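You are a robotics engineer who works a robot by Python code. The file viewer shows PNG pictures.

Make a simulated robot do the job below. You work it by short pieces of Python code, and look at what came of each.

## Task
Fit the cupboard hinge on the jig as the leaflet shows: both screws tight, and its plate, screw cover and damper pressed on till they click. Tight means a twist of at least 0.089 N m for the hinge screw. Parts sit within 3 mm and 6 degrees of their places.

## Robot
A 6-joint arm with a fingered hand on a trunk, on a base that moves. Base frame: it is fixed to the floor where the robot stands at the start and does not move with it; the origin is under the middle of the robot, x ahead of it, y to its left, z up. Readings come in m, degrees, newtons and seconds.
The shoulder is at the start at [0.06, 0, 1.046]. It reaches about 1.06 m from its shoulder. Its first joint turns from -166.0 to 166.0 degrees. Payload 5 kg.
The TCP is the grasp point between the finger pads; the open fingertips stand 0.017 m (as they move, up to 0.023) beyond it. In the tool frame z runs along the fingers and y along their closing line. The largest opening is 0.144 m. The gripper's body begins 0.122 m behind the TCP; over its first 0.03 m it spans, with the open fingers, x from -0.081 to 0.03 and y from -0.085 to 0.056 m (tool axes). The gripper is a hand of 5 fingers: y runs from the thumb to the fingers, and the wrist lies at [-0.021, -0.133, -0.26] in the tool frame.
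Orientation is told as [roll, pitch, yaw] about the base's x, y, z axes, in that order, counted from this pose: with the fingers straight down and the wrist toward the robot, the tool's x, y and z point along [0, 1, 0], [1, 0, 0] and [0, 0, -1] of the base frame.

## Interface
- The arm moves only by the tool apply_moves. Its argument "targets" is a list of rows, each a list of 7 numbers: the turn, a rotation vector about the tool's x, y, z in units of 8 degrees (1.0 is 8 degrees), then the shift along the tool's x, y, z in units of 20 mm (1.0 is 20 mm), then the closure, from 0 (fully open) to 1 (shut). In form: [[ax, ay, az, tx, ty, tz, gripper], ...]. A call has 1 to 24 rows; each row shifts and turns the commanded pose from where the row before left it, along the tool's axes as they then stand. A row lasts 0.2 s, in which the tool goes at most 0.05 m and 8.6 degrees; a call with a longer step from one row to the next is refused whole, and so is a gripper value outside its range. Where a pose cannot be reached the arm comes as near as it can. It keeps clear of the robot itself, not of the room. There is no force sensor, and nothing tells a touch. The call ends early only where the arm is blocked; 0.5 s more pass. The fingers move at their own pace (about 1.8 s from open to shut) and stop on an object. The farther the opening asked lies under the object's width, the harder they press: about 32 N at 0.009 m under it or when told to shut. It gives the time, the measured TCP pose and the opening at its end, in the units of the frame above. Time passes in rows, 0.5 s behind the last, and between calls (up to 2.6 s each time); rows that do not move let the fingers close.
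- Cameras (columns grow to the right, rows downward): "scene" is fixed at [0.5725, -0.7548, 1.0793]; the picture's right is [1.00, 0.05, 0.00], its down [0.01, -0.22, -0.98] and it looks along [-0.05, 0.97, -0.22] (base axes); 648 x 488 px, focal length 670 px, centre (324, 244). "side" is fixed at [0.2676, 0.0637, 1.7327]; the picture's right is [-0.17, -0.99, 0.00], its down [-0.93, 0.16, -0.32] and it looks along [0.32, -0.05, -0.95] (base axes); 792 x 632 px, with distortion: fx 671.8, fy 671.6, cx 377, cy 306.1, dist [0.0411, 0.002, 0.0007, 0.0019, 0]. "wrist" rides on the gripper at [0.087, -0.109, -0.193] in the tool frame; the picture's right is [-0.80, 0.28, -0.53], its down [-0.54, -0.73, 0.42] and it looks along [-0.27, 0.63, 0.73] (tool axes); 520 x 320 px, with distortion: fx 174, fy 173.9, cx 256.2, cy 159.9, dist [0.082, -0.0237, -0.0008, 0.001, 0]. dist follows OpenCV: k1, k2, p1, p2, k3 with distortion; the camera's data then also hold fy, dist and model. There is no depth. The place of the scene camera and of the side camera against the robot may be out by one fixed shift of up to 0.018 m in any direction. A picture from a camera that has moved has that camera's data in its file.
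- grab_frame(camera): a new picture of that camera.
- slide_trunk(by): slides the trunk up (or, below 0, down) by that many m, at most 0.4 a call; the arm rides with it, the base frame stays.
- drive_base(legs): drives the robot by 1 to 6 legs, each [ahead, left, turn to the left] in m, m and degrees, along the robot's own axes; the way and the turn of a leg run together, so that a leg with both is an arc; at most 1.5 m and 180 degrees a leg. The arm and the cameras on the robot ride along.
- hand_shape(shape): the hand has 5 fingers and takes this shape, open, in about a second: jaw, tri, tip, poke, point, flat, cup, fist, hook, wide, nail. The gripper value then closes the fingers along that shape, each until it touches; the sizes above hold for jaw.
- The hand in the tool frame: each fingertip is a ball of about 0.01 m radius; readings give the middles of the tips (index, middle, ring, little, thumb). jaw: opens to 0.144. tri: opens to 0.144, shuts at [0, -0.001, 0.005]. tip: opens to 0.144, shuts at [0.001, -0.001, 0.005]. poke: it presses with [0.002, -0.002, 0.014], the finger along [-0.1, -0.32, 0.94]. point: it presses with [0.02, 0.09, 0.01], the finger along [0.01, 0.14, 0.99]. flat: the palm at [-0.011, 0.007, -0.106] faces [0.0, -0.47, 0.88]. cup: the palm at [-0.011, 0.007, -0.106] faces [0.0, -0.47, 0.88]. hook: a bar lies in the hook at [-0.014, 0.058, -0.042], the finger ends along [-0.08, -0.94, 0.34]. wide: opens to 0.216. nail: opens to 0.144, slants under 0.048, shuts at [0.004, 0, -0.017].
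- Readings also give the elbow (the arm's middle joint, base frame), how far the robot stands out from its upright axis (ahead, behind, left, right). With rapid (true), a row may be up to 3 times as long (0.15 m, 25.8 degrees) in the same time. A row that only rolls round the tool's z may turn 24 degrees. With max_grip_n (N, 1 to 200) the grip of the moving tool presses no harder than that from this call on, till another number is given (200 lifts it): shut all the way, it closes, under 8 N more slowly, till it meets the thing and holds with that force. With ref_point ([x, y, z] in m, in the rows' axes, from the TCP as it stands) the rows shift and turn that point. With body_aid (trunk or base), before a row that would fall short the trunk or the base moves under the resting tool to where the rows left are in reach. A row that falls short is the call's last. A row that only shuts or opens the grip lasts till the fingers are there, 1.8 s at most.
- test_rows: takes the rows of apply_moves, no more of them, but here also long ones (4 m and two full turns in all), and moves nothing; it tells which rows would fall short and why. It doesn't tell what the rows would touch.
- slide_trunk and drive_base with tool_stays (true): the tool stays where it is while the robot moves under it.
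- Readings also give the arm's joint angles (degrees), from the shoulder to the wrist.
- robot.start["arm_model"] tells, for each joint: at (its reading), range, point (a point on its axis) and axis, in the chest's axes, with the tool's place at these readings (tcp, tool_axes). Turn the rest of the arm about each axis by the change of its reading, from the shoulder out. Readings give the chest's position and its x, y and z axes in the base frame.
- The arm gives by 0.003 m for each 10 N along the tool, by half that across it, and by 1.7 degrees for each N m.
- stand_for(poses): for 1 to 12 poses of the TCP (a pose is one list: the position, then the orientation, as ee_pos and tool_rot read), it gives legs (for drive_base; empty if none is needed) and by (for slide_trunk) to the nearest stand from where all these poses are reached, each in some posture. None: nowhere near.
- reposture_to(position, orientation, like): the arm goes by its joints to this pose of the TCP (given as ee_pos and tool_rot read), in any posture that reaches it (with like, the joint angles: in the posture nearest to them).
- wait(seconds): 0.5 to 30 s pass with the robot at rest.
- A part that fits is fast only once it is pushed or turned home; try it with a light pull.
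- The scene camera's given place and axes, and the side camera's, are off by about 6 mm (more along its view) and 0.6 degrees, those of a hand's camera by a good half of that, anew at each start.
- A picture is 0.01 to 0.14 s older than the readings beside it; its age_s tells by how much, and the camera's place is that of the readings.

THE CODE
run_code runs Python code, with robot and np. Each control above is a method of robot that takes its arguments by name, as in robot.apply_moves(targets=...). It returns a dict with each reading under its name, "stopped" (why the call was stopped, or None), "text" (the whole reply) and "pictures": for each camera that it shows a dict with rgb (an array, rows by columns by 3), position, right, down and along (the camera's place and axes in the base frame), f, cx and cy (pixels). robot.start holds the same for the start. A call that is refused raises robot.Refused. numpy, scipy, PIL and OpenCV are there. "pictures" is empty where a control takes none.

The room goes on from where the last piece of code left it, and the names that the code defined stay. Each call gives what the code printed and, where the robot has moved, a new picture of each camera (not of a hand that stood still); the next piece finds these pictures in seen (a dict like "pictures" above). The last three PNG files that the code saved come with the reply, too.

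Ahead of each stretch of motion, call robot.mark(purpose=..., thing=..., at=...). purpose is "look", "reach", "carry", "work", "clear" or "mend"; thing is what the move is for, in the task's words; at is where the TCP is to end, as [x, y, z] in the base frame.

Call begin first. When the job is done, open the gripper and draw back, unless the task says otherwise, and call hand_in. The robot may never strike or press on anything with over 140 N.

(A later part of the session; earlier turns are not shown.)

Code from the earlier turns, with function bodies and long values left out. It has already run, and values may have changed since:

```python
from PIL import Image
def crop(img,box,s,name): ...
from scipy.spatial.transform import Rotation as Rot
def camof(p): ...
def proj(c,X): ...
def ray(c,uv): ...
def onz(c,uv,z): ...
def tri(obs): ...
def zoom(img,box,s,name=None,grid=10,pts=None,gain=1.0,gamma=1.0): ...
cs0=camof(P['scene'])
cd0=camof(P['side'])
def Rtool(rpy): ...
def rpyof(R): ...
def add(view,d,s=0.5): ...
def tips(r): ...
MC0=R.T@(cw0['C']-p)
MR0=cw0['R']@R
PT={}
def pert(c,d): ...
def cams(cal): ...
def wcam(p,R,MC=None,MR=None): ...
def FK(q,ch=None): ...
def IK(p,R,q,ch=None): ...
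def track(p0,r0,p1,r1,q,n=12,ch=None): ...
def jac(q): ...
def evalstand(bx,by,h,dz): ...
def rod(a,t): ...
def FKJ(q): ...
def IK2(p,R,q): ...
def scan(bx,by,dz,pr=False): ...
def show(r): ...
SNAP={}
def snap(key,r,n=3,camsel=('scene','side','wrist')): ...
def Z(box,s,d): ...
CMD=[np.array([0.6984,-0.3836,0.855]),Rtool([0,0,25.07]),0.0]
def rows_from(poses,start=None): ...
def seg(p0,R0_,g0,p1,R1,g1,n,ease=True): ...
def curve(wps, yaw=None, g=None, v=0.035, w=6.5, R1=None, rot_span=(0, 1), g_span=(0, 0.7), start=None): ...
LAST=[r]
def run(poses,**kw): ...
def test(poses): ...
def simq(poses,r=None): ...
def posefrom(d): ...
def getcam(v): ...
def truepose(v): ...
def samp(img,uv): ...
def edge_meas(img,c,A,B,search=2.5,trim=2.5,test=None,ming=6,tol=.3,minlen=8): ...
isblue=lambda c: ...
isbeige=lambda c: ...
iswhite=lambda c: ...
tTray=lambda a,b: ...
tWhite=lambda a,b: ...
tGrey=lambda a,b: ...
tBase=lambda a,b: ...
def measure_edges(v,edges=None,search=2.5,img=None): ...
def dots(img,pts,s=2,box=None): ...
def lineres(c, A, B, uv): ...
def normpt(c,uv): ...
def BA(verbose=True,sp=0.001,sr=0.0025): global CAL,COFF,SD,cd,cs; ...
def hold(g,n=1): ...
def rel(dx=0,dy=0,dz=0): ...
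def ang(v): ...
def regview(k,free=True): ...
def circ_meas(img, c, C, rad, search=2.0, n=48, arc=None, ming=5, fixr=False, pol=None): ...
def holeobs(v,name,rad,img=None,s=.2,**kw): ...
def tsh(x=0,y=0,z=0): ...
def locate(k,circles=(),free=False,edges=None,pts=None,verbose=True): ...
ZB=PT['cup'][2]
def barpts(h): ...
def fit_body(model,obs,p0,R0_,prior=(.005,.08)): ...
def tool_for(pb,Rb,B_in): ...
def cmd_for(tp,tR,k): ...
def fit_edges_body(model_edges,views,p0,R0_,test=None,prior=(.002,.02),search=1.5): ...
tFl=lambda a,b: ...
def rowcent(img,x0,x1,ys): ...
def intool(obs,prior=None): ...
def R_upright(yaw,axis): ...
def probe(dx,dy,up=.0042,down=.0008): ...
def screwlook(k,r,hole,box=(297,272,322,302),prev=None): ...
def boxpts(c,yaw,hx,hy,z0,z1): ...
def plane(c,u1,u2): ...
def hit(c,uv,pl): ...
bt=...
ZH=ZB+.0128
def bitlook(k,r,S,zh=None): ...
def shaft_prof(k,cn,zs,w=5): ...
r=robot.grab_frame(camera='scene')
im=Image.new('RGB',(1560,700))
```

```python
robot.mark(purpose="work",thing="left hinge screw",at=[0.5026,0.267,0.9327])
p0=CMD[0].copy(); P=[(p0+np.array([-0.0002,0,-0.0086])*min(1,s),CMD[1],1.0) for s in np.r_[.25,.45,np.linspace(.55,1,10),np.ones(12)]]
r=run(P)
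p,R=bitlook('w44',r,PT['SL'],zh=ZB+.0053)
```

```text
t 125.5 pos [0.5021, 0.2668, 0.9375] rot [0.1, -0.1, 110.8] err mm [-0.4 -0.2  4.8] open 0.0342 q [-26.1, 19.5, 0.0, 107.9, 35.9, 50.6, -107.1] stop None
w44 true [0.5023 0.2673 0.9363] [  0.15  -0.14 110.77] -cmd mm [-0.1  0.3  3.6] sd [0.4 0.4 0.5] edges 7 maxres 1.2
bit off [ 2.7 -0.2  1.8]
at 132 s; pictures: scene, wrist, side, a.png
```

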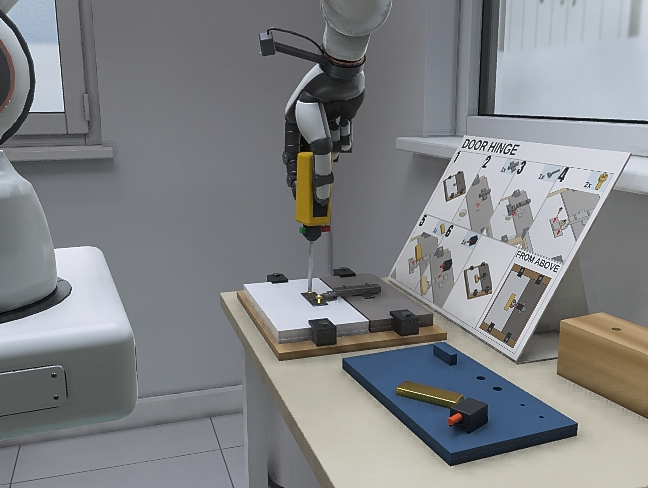

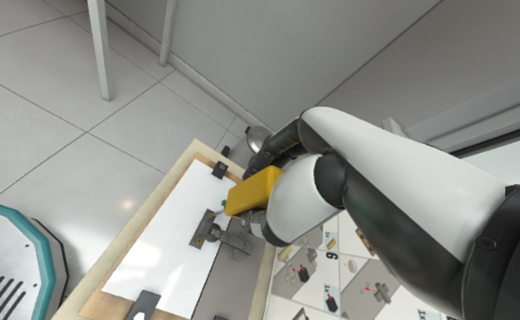

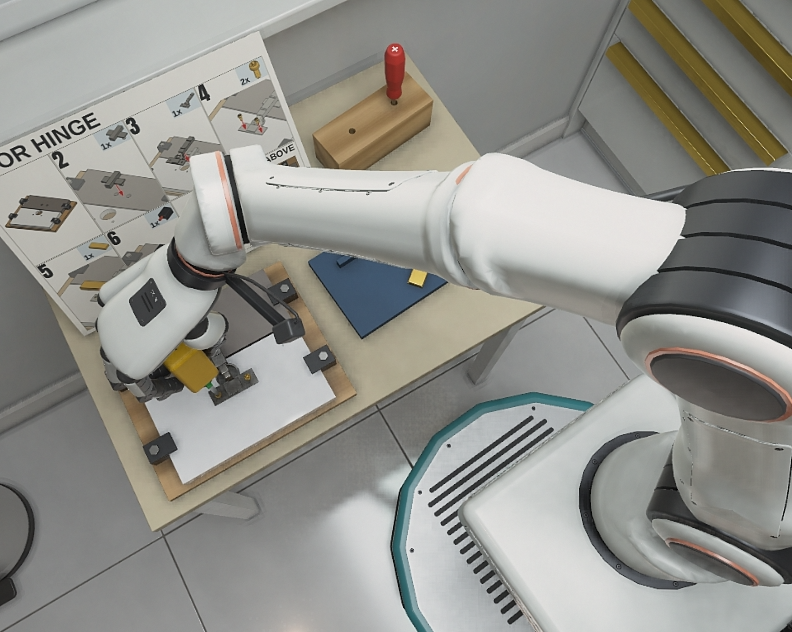

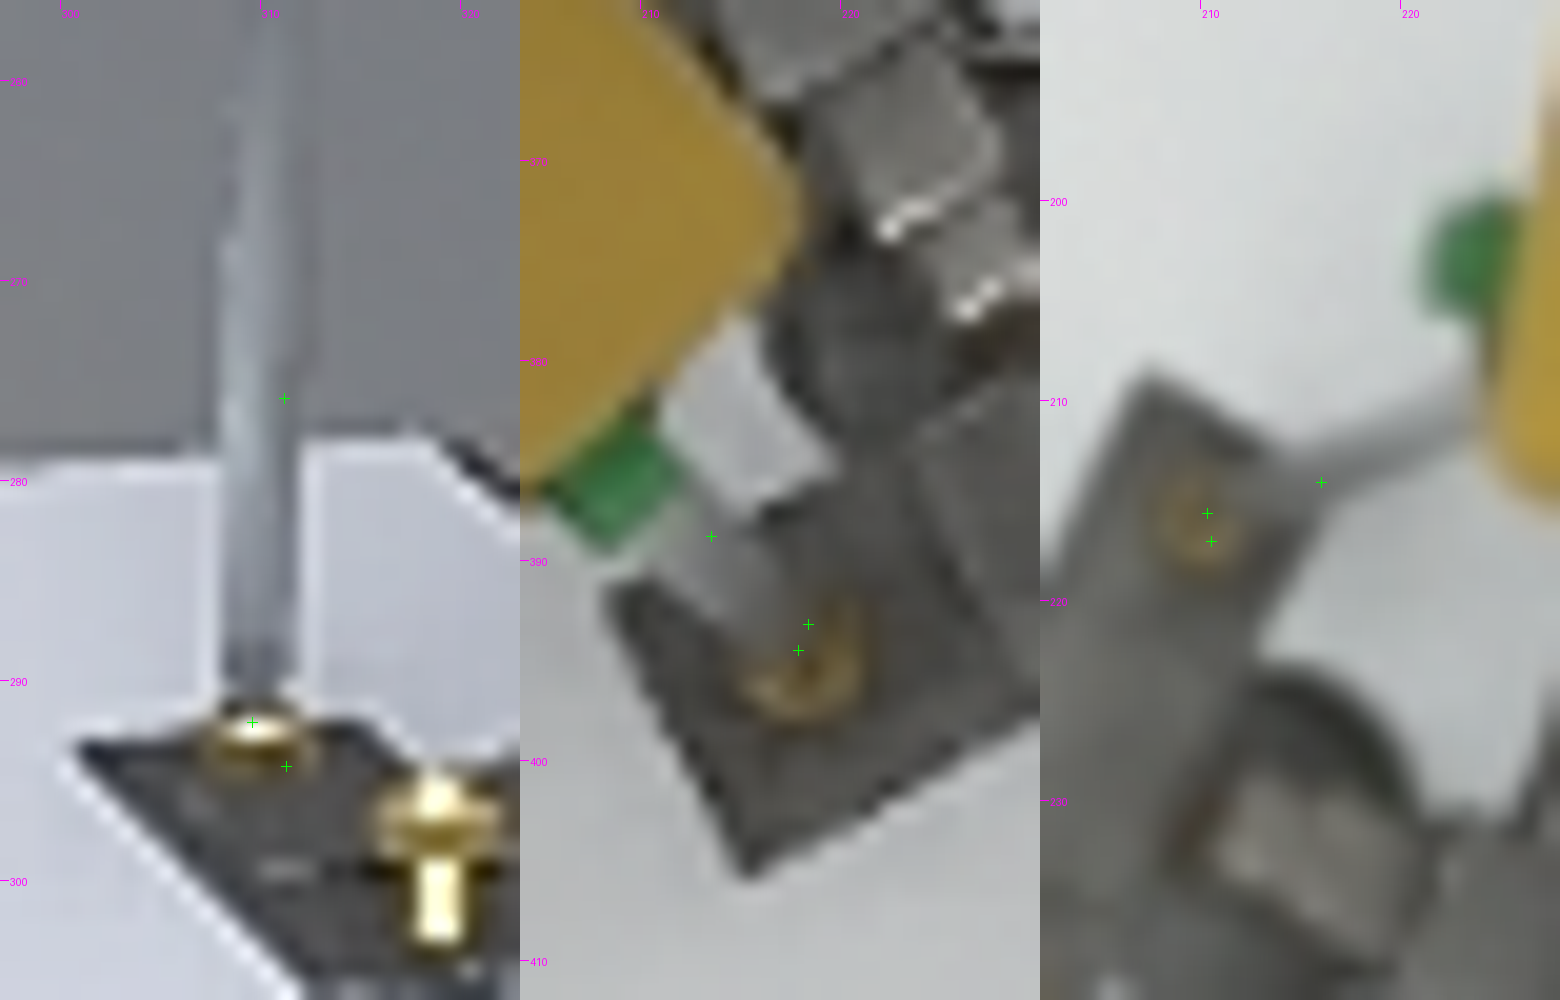

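```python
d=snap('w45',LAST[0])
im=Image.new('RGB',(1500,1000))
for i,k in enumerate(('w42','w44','w45')):
    im.paste(zoom(SNAP[k]['scene'],(275,130,345,310),5.5,gamma=.8),(500*i,0))
im.save('a.png')
im=Image.new('RGB',(1500,1000))
for i,k in enumerate(('w42','w44','w45')):
    im.paste(zoom(SNAP[k]['side'],(140,320,240,420),5,gamma=.8),(500*i,0))
    im.paste(zoom(SNAP[k]['wrist'],(200,150,300,250),5,gamma=.8),(500*i,500))
im.save('b.png')
print(LAST[0]['text'])
```

```text
time: 125.5
ee_pos: [0.5021, 0.2668, 0.9375]
tool_rot: [0.1, -0.1, 110.8]
opening: 0.0342
shape: tri
fingertips: [[0.0122, 0.0242, 0.005], [-0.0139, 0.0279, 0.0051], [-0.0355, -0.0062, -0.0926], [-0.0512, -0.0084, -0.0991], [-0.0058, -0.0295, 0.0031]]
joint angles: [-26.1, 19.5, 0.0, 107.9, 35.9, 50.6, -107.1]
elbow: [0.3497, -0.124, 1.4141]
joints allow a turn about the tool's z of: [30.0, -70.0]
trunk travel left (down, up): [-0.505, 0.085]
robot x, y, heading: [0.198, -0.2671, 25.1]
stands out: [0.593, 0.319, 0.439, 0.319]
chest position: [0.2001, -0.2683, 1.0959]
chest axes: [[0.9055, 0.4243, -0.0005], [-0.4243, 0.9055, -0.0009], [0.0001, 0.0011, 1.0]]
at 139 s; pictures: a.png, b.png
```

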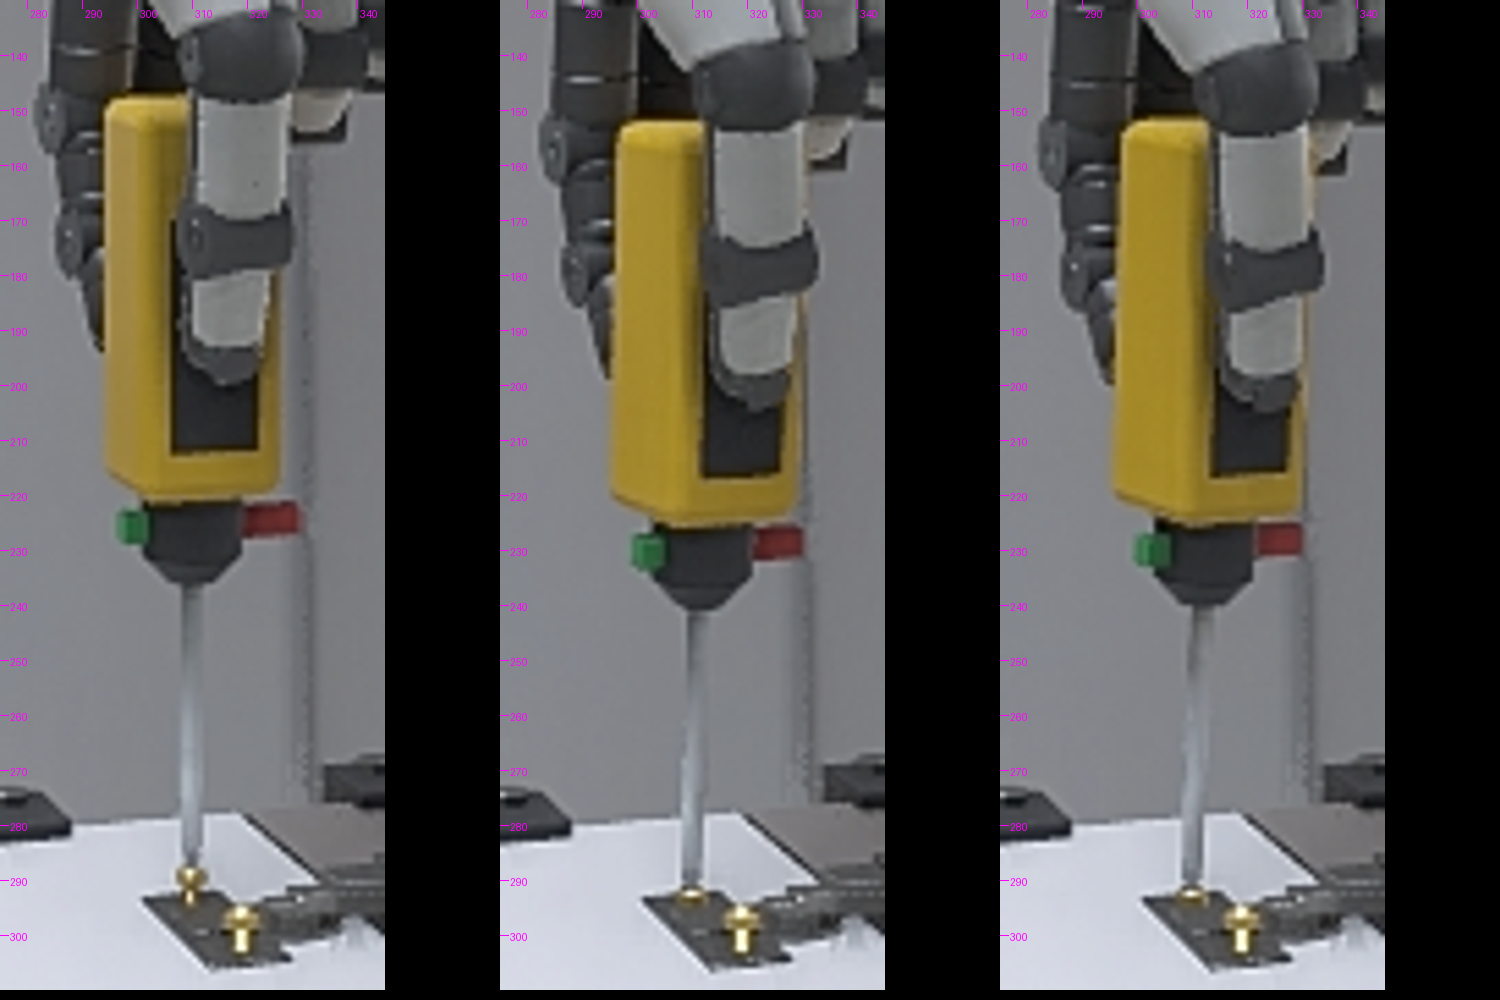

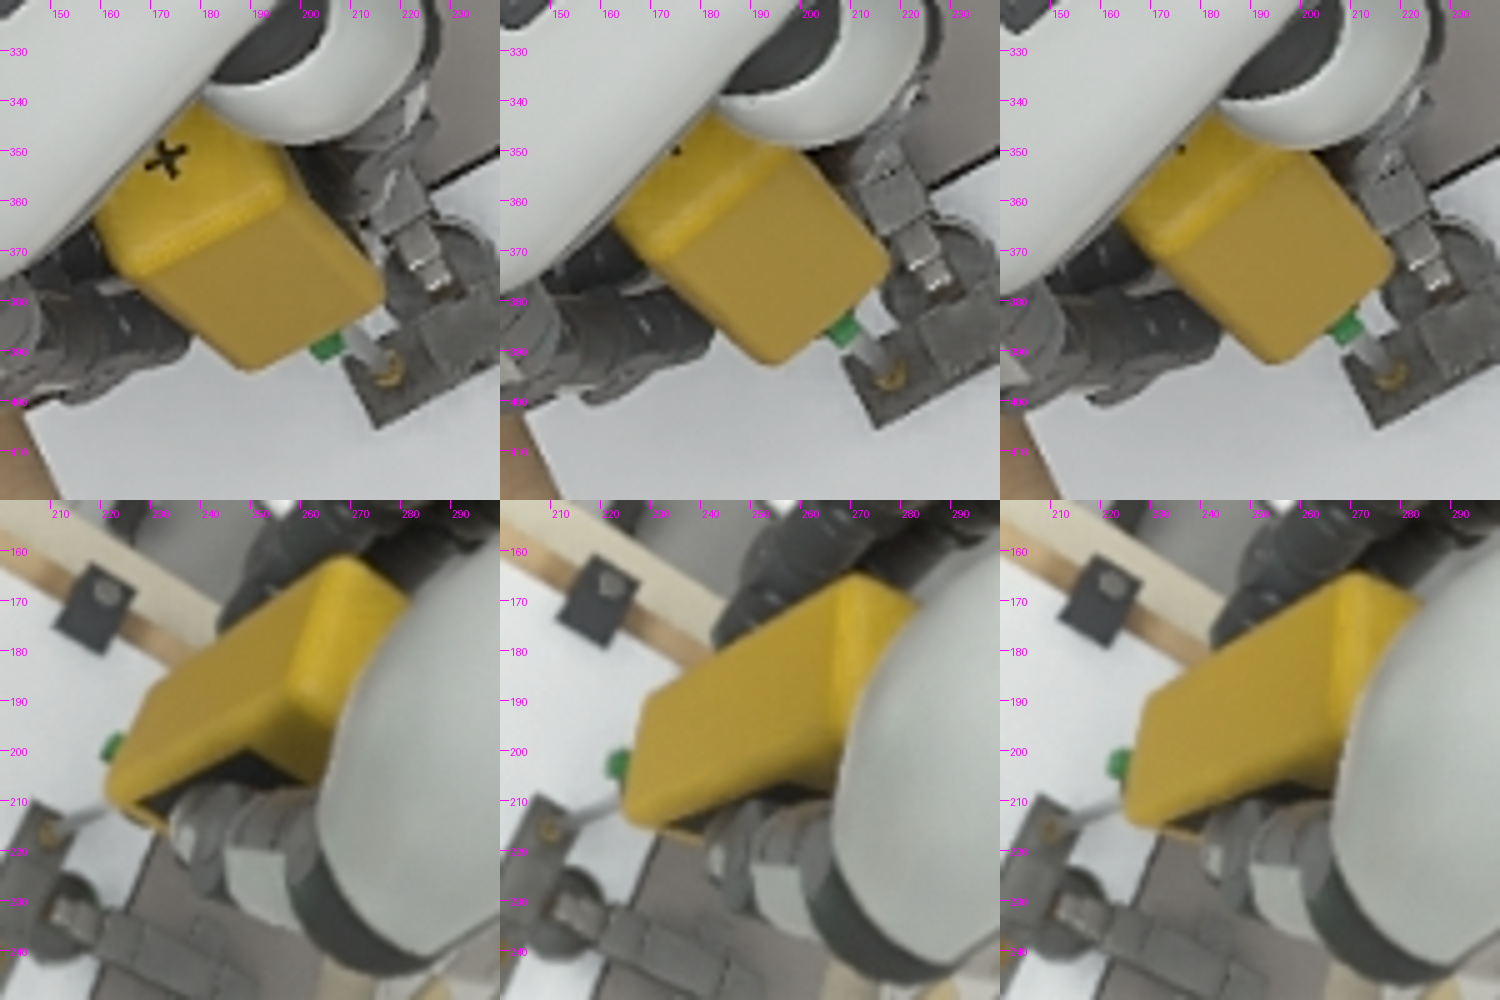

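```python
robot.mark(purpose="reach",thing="right hinge screw",at=[0.5195,0.2217,0.952])
r=run(curve([[0.5025,0.267,0.950],[0.5025,0.267,0.962],[0.5195,0.2217,0.962],[0.5195,0.2217,0.952]],v=0.01))
print(r['fingertips'])
p,R=bitlook('w46',r,PT['SR'])
```

```text
t 141.7 pos [0.519, 0.2217, 0.9529] rot [0.4, 0.0, 110.5] err mm [-0.5  0.   0.9] open 0.0336 q [-21.1, 14.9, 0.0, 112.0, 33.9, 54.6, -111.1] stop None
[[0.0129, 0.022, 0.0049], [-0.011, 0.0305, 0.0061], [-0.0355, -0.0062, -0.0926], [-0.0512, -0.0084, -0.0991], [-0.0101, -0.0295, 0.0032]]
w46 true [0.5189 0.2214 0.952 ] [  0.45   0.01 110.53] -cmd mm [-0.6 -0.3 -0. ] sd [0.5 0.7 0.7] edges 5 maxres 0.9
bit off [ 1.6 -1.5 17.5]
at 142 s; pictures: scene, wrist, side, a.png
```

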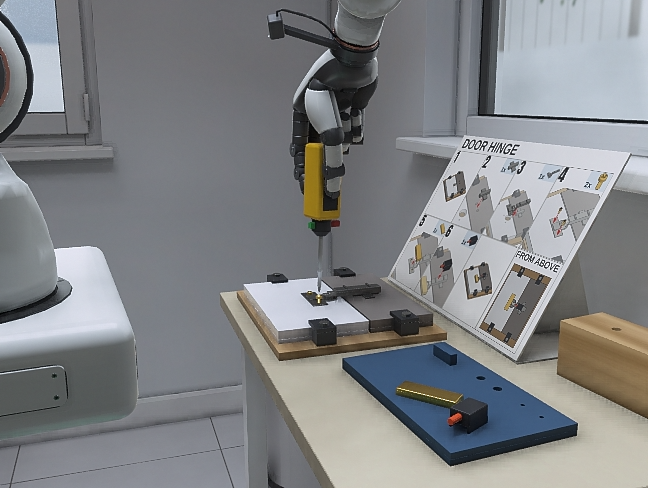

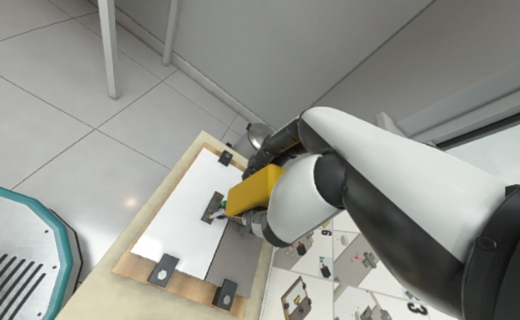

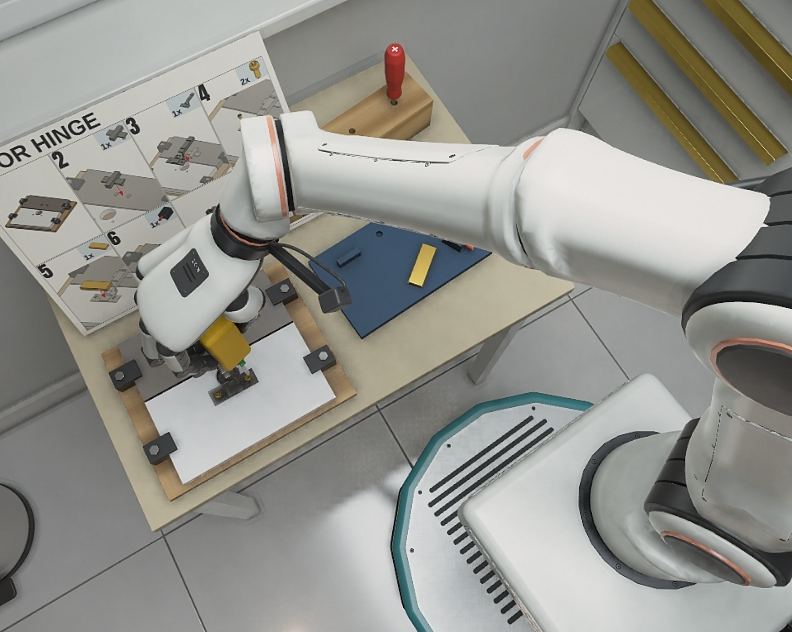

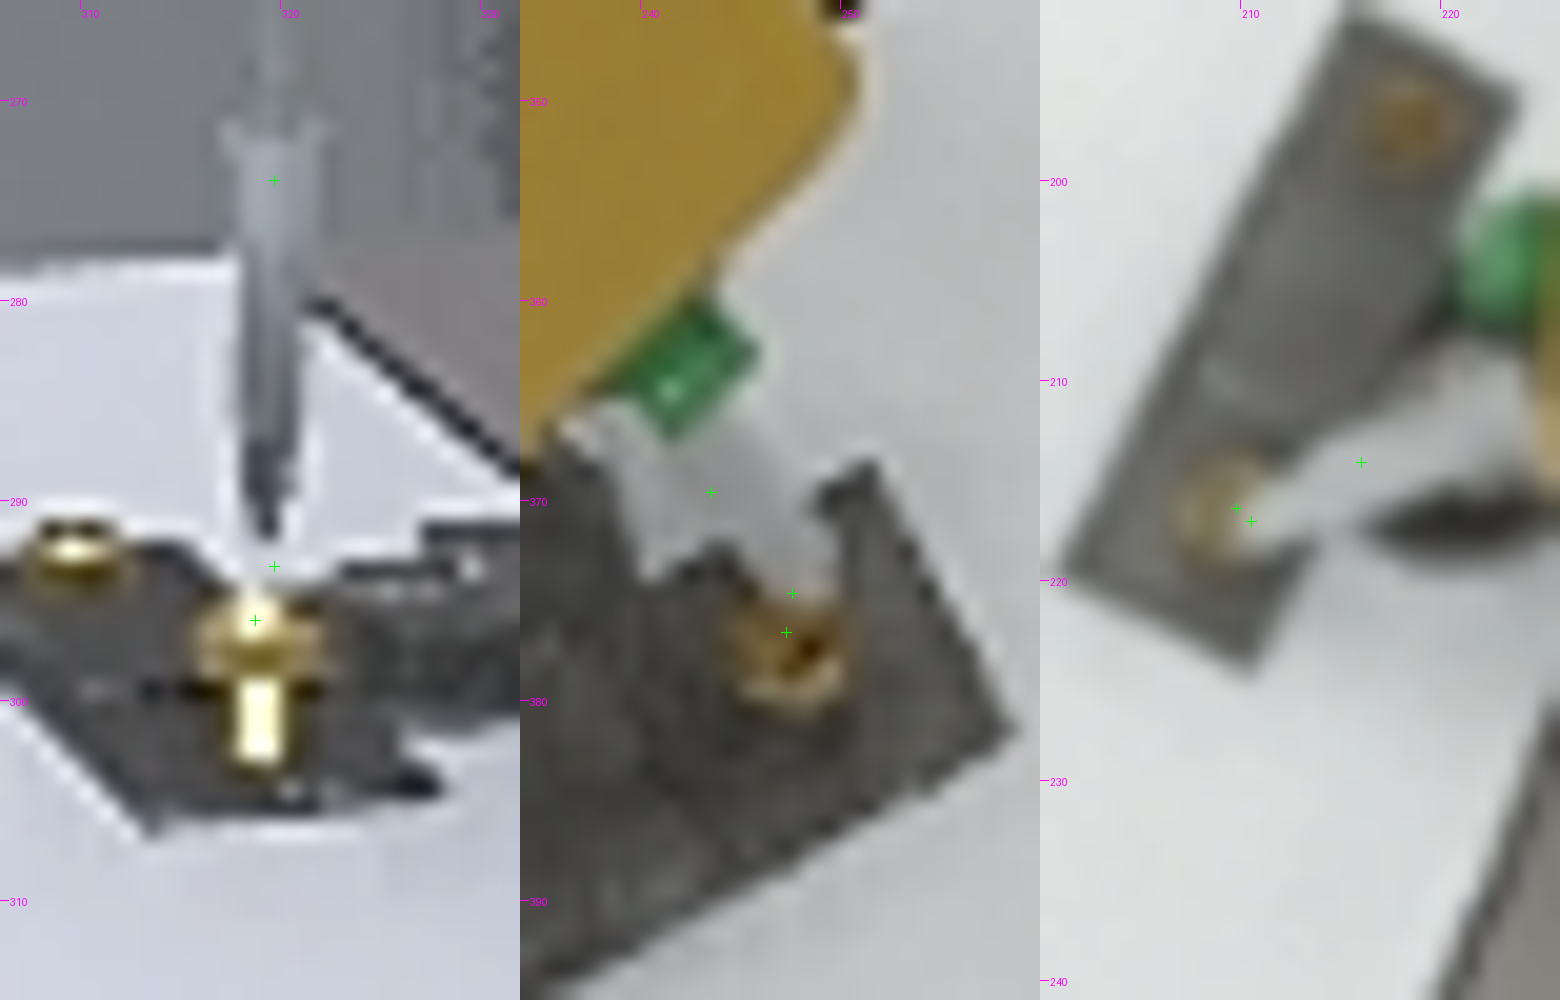

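```python
for cn in ('scene','side','wrist'): shaft_prof('w46',cn,[0.004,0.008,0.012,0.016,0.022,0.03,0.04,0.05])
d=SNAP['w46']; im=Image.new('RGB',(1600,800))
def st(a,lo,hi): return np.clip((a-lo)/(hi-lo),0,1)*255
im.paste(zoom(st(d['side'],60,200),(232,355,260,385),26),(0,0))
im.paste(zoom(st(d['wrist'],60,230),(200,198,230,228),26),(800,0)); im.save('a.png')
```

```text
scene normal [-1. -0.]
       [-5.  -4.5 -4.  -3.5 -3.  -2.5 -2.  -1.5 -1.  -0.5  0.   0.5  1.   1.5  2.   2.5  3.   3.5  4.   4.5  5. ]
0.004 [198 198 198 199 200 202 205 209 215 172  96  84 117 158 204 219 211 209 211 212 211]
0.008 [199 200 200 200 202 208 217 193 144 108  81  70  71 115 188 216 211 208 206 205 206]
0.012 [204 201 200 199 199 195 190 158 107  90  96 100 102 124 161 188 209 214 209 207 207]
0.016 [113 144 176 199 214 206 183 152 115 102 105 102  96 118 160 190 210 215 210 207 208]
0.022 [115 116 116 118 120 117 111 111 115 121 128 126 119 143 191 214 218 219 217 216 216]
0.03 [112 112 112 111 108 115 130 137 140 145 153 156 155 143 125 115 112 111 113 113 113]
0.04 [112 112 112 112 112 111 110 111 115 119 123 121 115 113 113 113 113 113 113 113 113]
0.05 [111 111 112 113 114 112 106 103 103 104 105 106 107 109 112 113 113 112 112 112 113]
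side normal [-0.78  0.63]
       [-5.  -4.5 -4.  -3.5 -3.  -2.5 -2.  -1.5 -1.  -0.5  0.   0.5  1.   1.5  2.   2.5  3.   3.5  4.   4.5  5. ]
0.004 [ 61  60  70  91 116 128 131 132 128 124 117 107  86  61  50  53  57  58  56  51  51]
0.008 [ 56  56  66  91 121 136 134 130 127 125 122 105  77  47  43  48  52  53  52  52  52]
0.012 [ 50  52  72  88 115 129 134 131 129 126 122 108  81  52  40  47  53  54  52  53  54]
0.016 [132 118 124 130 134 139 136 133 132 131 129 109  77  55  48  46  47  47  50  53  56]
0.022 [168 168 164 156 148 140 136 134 133 132 132 133 126 106 105 114 101  88  86  90  82]
0.03 [168 167 163 153 144 137 134 132 130 128 127 128 131 134 134 133 132 135 133 109  82]
0.04 [176 175 167 155 142 131 128 124 124 127 124 125 130 135 140 139 132 119  95  70  57]
0.05 [ 69  68  74  75  74  75  81  83  76  81  98 123 137 141 134 127 111  86  54  52  53]
wrist normal [-0.47 -0.88]
       [-5.  -4.5 -4.  -3.5 -3.  -2.5 -2.  -1.5 -1.  -0.5  0.   0.5  1.   1.5  2.   2.5  3.   3.5  4.   4.5  5. ]
0.004 [164 152 130 105  85  83  98 131 162 171 169 158 140 121 108  99  88  80  79  80  82]
0.008 [166 160 148 132 112  98 118 146 164 172 172 161 146 118  99  88  78  74  76  79  83]
0.012 [169 168 165 152 134 131 139 152 166 174 169 162 135 106  85  69  67  72  76  83  89]
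0.016 [172 171 164 157 152 153 157 165 173 171 170 157 136 108  82  70  72  75  82  90  91]
0.022 [161 146 135 127 122 139 157 166 170 171 172 169 153 132 106  86  80  83  87  87  87]
0.03 [ 80  69  58  69  93 120 148 168 171 172 172 171 158 134 110  94  82  81  82  82  81]
0.04 [ 36  38  42  68 100 131 155 169 169 168 161 153 139 118  98  84  74  74  76  76  76]
0.05 [ 48  68  88 109 133 146 155 160 162 161 155 147 132 114 103  94  82  69  62  64  69]
at 142 s; pictures: a.png
```

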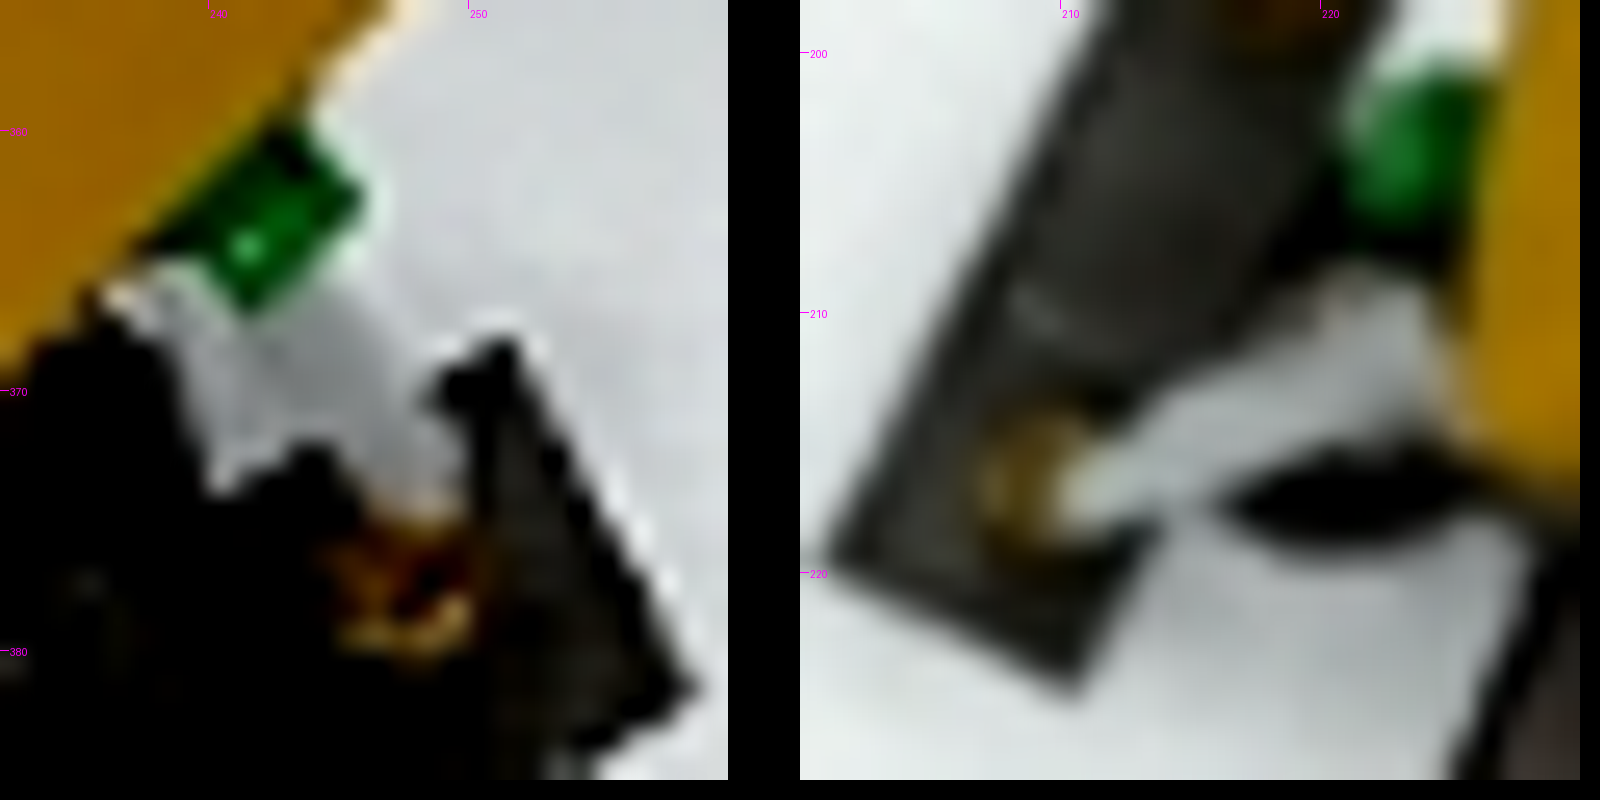

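```python
p,R=truepose('w46'); cams={'scene':cs,'side':cd,'wrist':getcam('w46')}
X=p+R@(bt-[0,0,.01]); off={'scene':.3,'side':-1.25,'wrist':-.35}; hd={'scene':(319.1,None),'side':(247.6,377.0),'wrist':(209.4,216.7)}
H=np.r_[PT['SR'][:2],ZH-.001]; A=[];b=[]
for cn,c in cams.items():
    a_=proj(c,p+R@(bt-[0,0,.05])); b_=proj(c,p+R@bt); t=(b_-a_)/np.linalg.norm(b_-a_); n=np.array([-t[1],t[0]])
    J=np.array([(proj(c,X+e*1e-3)-proj(c,X))@n for e in np.eye(3)[:2]])
    h0=proj(c,H); h=np.array([hd[cn][0],hd[cn][1] or h0[1]]); hn=(h-h0)@n
    print(cn,J.round(2),off[cn],hn.round(2)); A.append(J); b.append(off[cn]-hn)
dx,res,_,_=np.linalg.lstsq(np.array(A),np.array(b),rcond=None); print(dx,np.array(A)@dx-b)
print('shaft(10mm up) - screw',(X[:2]-H[:2])*1e3+dx)
```

```text
scene [-0.67 -0.04] 0.3 -0.34
side [-0.37  0.62] -1.25 0.01
wrist [-0.49  0.15] -0.35 -0.05
[-0.6237 -2.5022] [-0.1342 -0.0633  0.2296]
shaft(10mm up) - screw [ 1.0032 -3.9762]
at 142 s; pictures: none, as the robot has not moved
```

```python
bt_old=bt.copy(); bt=bt+R.T@np.r_[dx*1e-3,0]+[0,0,-.0012]; print(bt)
robot.mark(purpose="reach",thing="right hinge screw",at=[0.5187,0.2255,0.9485])
r=run(curve([rel(-0.0008,0.0038,-0.0035)]))
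p,R=bitlook('w47',r,PT['SR'])
for cn in ('scene','side','wrist'): shaft_prof('w47',cn,[0.004,0.008,0.012,0.016])
```

```text
[ 0.0007 -0.0019  0.1624]
t 142.3 pos [0.5178, 0.2256, 0.9478] rot [0.3, 0.1, 110.7] err mm [-0.9  0.1 -0.7] open 0.0336 q [-21.5, 15.5, 0.0, 111.7, 34.2, 54.1, -110.9] stop None
Traceback (most recent call last):
  File "code27", line 6, in locate
    with contextlib.redirect_stdout(io.StringIO()) as so: measure_edges(k,edges=edges,search=srch)
                                                          ~~~~~~~~~~~~~^^^^^^^^^^^^^^^^^^^^^^^^^^^
  File "code20", line 55, in measure_edges
    c=getcam(v); img=IMG[v] if img is None else img; LOBS[:]=[o for o in LOBS if o[0]!=v]; allp=[]; rep=[]
  File "code20", line 8, in getcam
    p,R=POSE[v]; dp=DP.get(v,np.zeros(6)); return wcam(p+dp[:3],Rot.from_rotvec(dp[3:]).as_matrix()@R)
                                                  ~~~~^^^^^^^^^^^^^^^^^^^^^^^^^^^^^^^^^^^^^^^^^^^^^^^^
  File "code8", line 21, in wcam
    if MC is None: _,_,MC,MR=cams(CAL)
                             ~~~~^^^^^
TypeError: 'dict' object is not callable
at 142 s; pictures: scene, wrist, side
```

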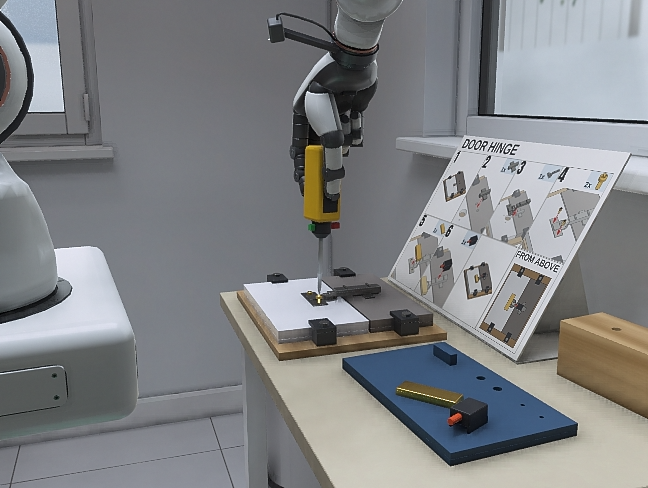

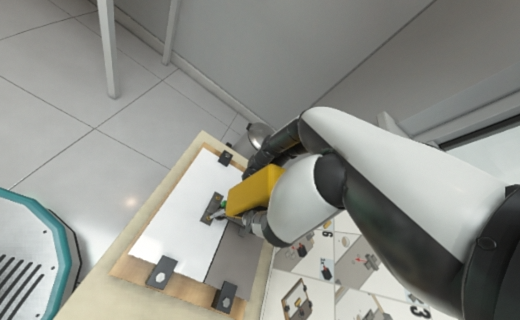

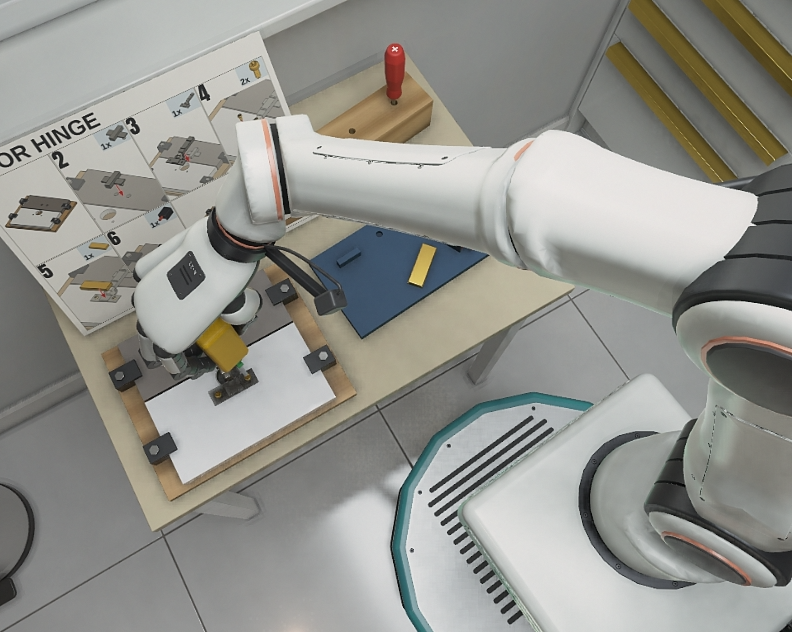

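```python
def cams(cal):
    s=np.r_[cal[:3],0,0,0]
    return pert(cs0,cal[3:9]+s),pert(cd0,cal[9:15]+s),MC0+cal[15:18],Rot.from_rotvec(cal[18:21]).as_matrix()@MR0
print([n for n in ('res','hd','off','st','H','X','J') if callable(globals().get(n))])
st=robot.start
p,R=bitlook('w47',LAST[0],PT['SR'])
for cn in ('scene','side','wrist'): shaft_prof('w47',cn,[0.004,0.008,0.012,0.016])
```

```text
['st']
w47 true [0.5181 0.2256 0.9476] [  0.31   0.11 110.66] -cmd mm [-0.6  0.1 -0.9] sd [0.5 0.7 0.6] edges 5 maxres 0.6
bit off [ 0.6  0.1 14.3]
scene normal [-1.  0.]
       [-5.  -4.5 -4.  -3.5 -3.  -2.5 -2.  -1.5 -1.  -0.5  0.   0.5  1.   1.5  2.   2.5  3.   3.5  4.   4.5  5. ]
0.004 [221 219 214 208 204 202 194 184 138  83 106 152 186 218 227 230 185 127  90  59  52]
0.008 [196 196 197 199 206 215 173 118 105 103  90  75 128 199 211 209 207 204 204 205 205]
0.012 [196 197 199 201 195 188 147 100  93  97  94  88 127 175 196 211 210 206 205 205 205]
0.016 [205 199 201 204 185 161 133 104 101 104  99  92 136 190 206 213 211 207 207 206 206]
side normal [-0.77  0.64]
       [-5.  -4.5 -4.  -3.5 -3.  -2.5 -2.  -1.5 -1.  -0.5  0.   0.5  1.   1.5  2.   2.5  3.   3.5  4.   4.5  5. ]
0.004 [ 58  56  54  55  59  81 105 118 112 109 112 104  95  85  74  66  55  50  48  48  47]
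0.008 [ 53  51  49  46  62  84 109 118 120 115 111 110 106  95  80  61  48  46  48  49  47]
0.012 [ 46  46  47  51  65  90 110 127 126 118 112 108 105  92  71  52  47  46  47  47  45]
0.016 [ 60  46  54  53  54  80 107 123 123 118 113 109 104  92  71  54  44  48  49  49  50]
wrist normal [-0.47 -0.88]
       [-5.  -4.5 -4.  -3.5 -3.  -2.5 -2.  -1.5 -1.  -0.5  0.   0.5  1.   1.5  2.   2.5  3.   3.5  4.   4.5  5. ]
0.004 [142 120  95  77  70  71  94 115 130 141 137 125 112  93  81  74  70  72  74  78  82]
0.008 [157 138 116  94  72  83 100 125 149 156 150 142 116  90  76  65  64  67  72  78  83]
0.012 [156 149 137 120 103  96 106 131 152 155 156 139 116  91  69  58  62  67  74  81  86]
0.016 [158 151 145 131 115 107 117 134 145 153 147 135 114  88  68  65  64  72  79  83  87]
at 142 s; pictures: a.png
```

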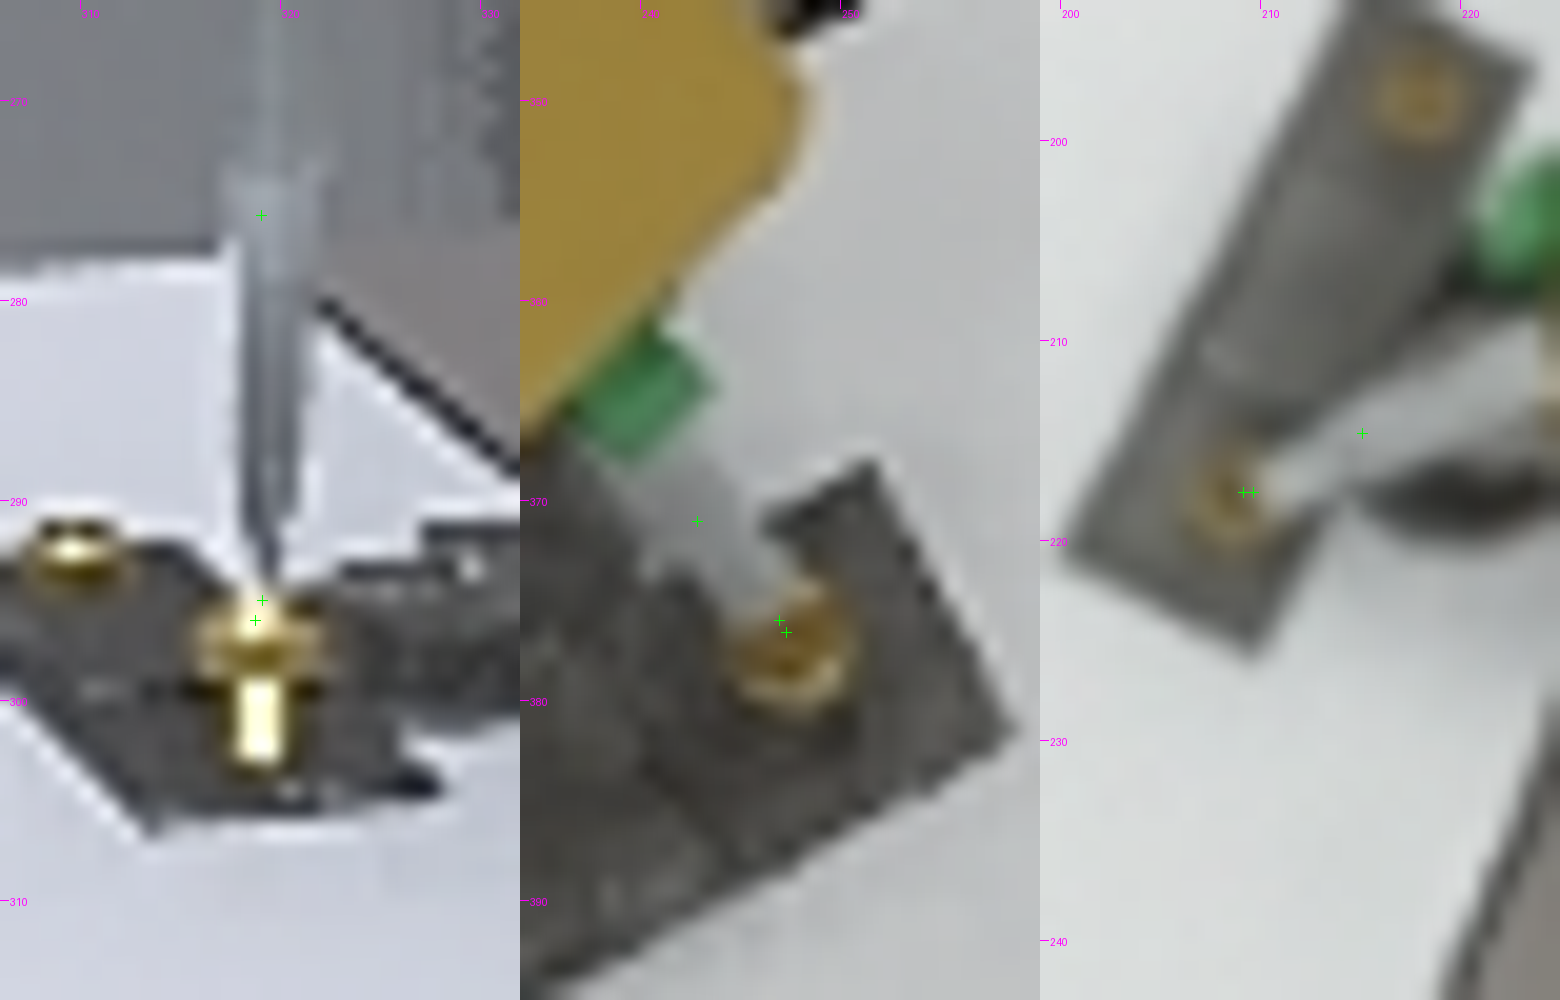

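```python
robot.mark(purpose="work",thing="right hinge screw",at=[0.5184,0.2255,0.932])
p0=CMD[0].copy(); zs=np.r_[0.9465,0.9445,0.942,0.940,np.linspace(0.9398,0.932,32),[0.932]*12]
P=[(np.array([p0[0]-0.0003,p0[1],z]),CMD[1],1.0) for z in zs]
r=run(P[:24]); print(r['fingertips'])
r=run(P[24:]); print(r['fingertips'])
f=r['pictures']['scene']['rgb'] if 'scene' in r['pictures'] else robot.grab_frame(camera='scene')['pictures']['scene']['rgb']
im=Image.new('RGB',(1200,1000)); im.paste(zoom(f,(285,130,355,312),5.4,gamma=.8),(0,0)); im.paste(zoom(f,(300,270,335,312),22,gamma=.8),(400,0)); im.save('a.png')
```

```text
t 147.2 pos [0.5189, 0.2258, 0.938] rot [0.2, 0.0, 110.7] err mm [0.5 0.3 3. ] open 0.0336 q [-21.6, 16.3, 0.0, 112.1, 35.5, 53.0, -111.9] stop None
[[0.0121, 0.0233, 0.0047], [-0.011, 0.0305, 0.0061], [-0.0355, -0.0062, -0.0926], [-0.0512, -0.0084, -0.0991], [-0.0101, -0.0295, 0.0032]]
t 152.5 pos [0.517, 0.2256, 0.9334] rot [0.2, 0.1, 111.1] err mm [-1.4  0.1  1.4] open 0.0346 q [-21.6, 16.8, 0.0, 112.2, 35.9, 52.8, -112.9] stop None
[[0.0131, 0.0231, 0.0039], [-0.0097, 0.0299, 0.0058], [-0.0355, -0.0062, -0.0926], [-0.0512, -0.0084, -0.0991], [-0.0101, -0.0295, 0.0032]]
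at 153 s; pictures: scene, wrist, side, a.png
```

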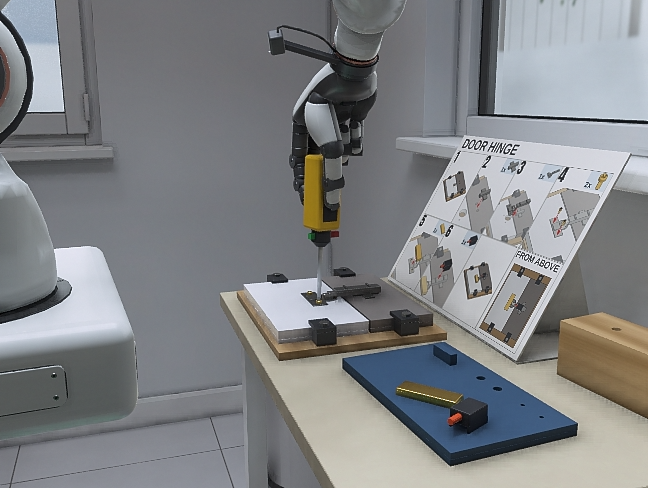

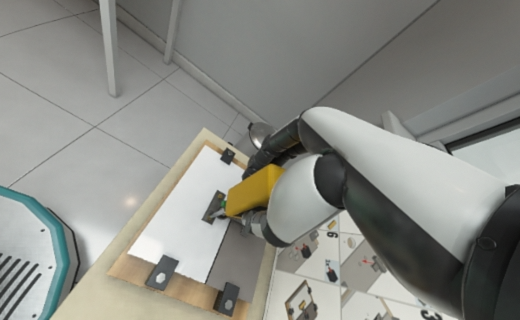

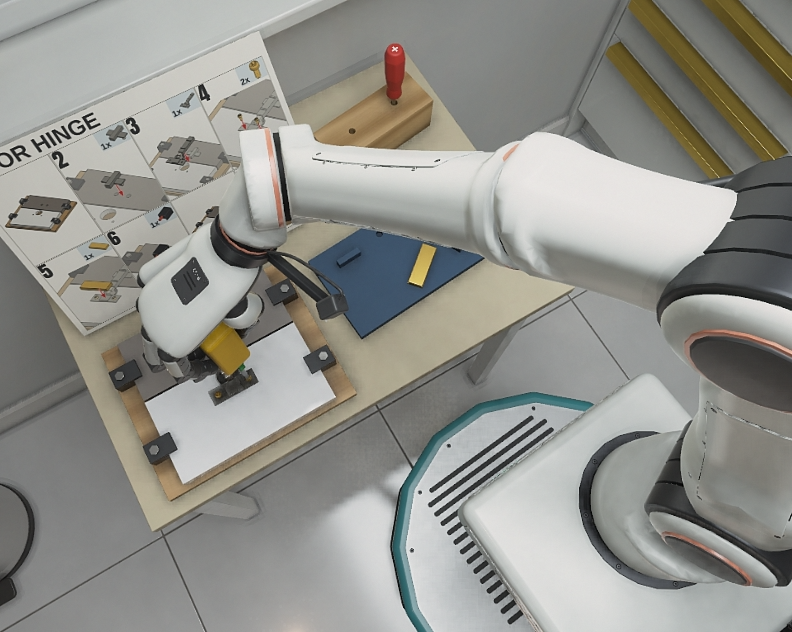

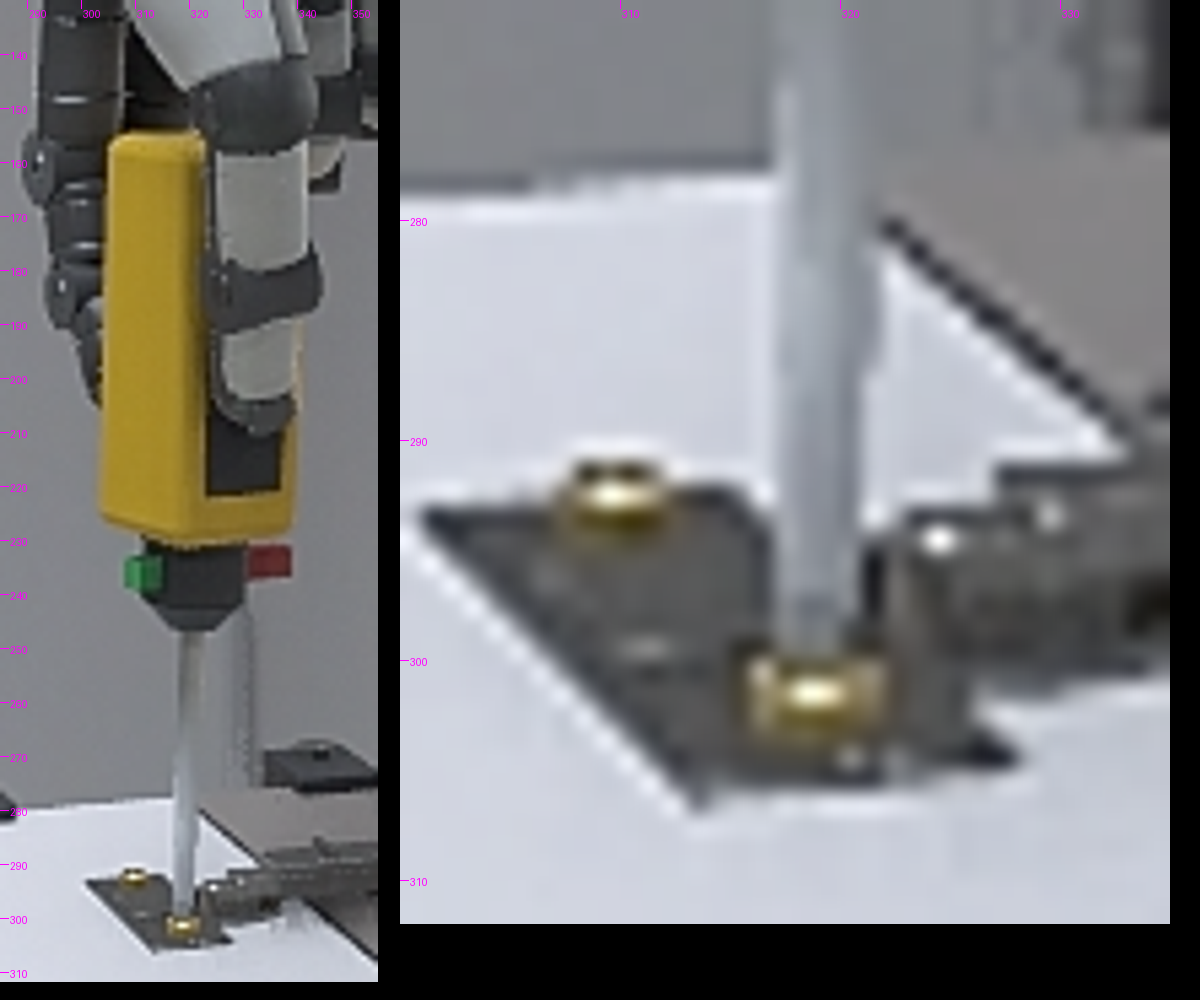

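```python
f0=f
robot.mark(purpose="work",thing="right hinge screw",at=[0.5184,0.2255,0.929])
p0=CMD[0].copy(); P=[(np.array([p0[0],p0[1],z]),CMD[1],1.0) for z in [0.9305,0.929]+[0.929]*7]
r=run(P); print(r['fingertips'])
f=r['pictures']['scene']['rgb']
im=Image.new('RGB',(1600,1000)); im.paste(zoom(f0,(285,130,355,312),5.4,gamma=.8),(0,0)); im.paste(zoom(f,(285,130,355,312),5.4,gamma=.8),(400,0)); im.paste(zoom(f,(300,270,335,312),22,gamma=.8),(800,0)); im.save('a.png')
```

```text
t 154.8 pos [0.5171, 0.2261, 0.933] rot [0.0, 0.1, 110.9] err mm [-1.3  0.6  4. ] open 0.0344 q [-21.7, 16.8, 0.0, 112.3, 36.1, 52.4, -112.6] stop None
[[0.0131, 0.0241, 0.0049], [-0.011, 0.0292, 0.0056], [-0.0355, -0.0062, -0.0926], [-0.0512, -0.0084, -0.0991], [-0.0077, -0.0297, 0.0031]]
Traceback (most recent call last):
  File "code82", line 5, in <module>
    f=r['pictures']['scene']['rgb']
      ~~~~~~~~~~~~~^^^^^^^^^
KeyError: 'scene'
at 155 s; pictures: scene, wrist, side
```

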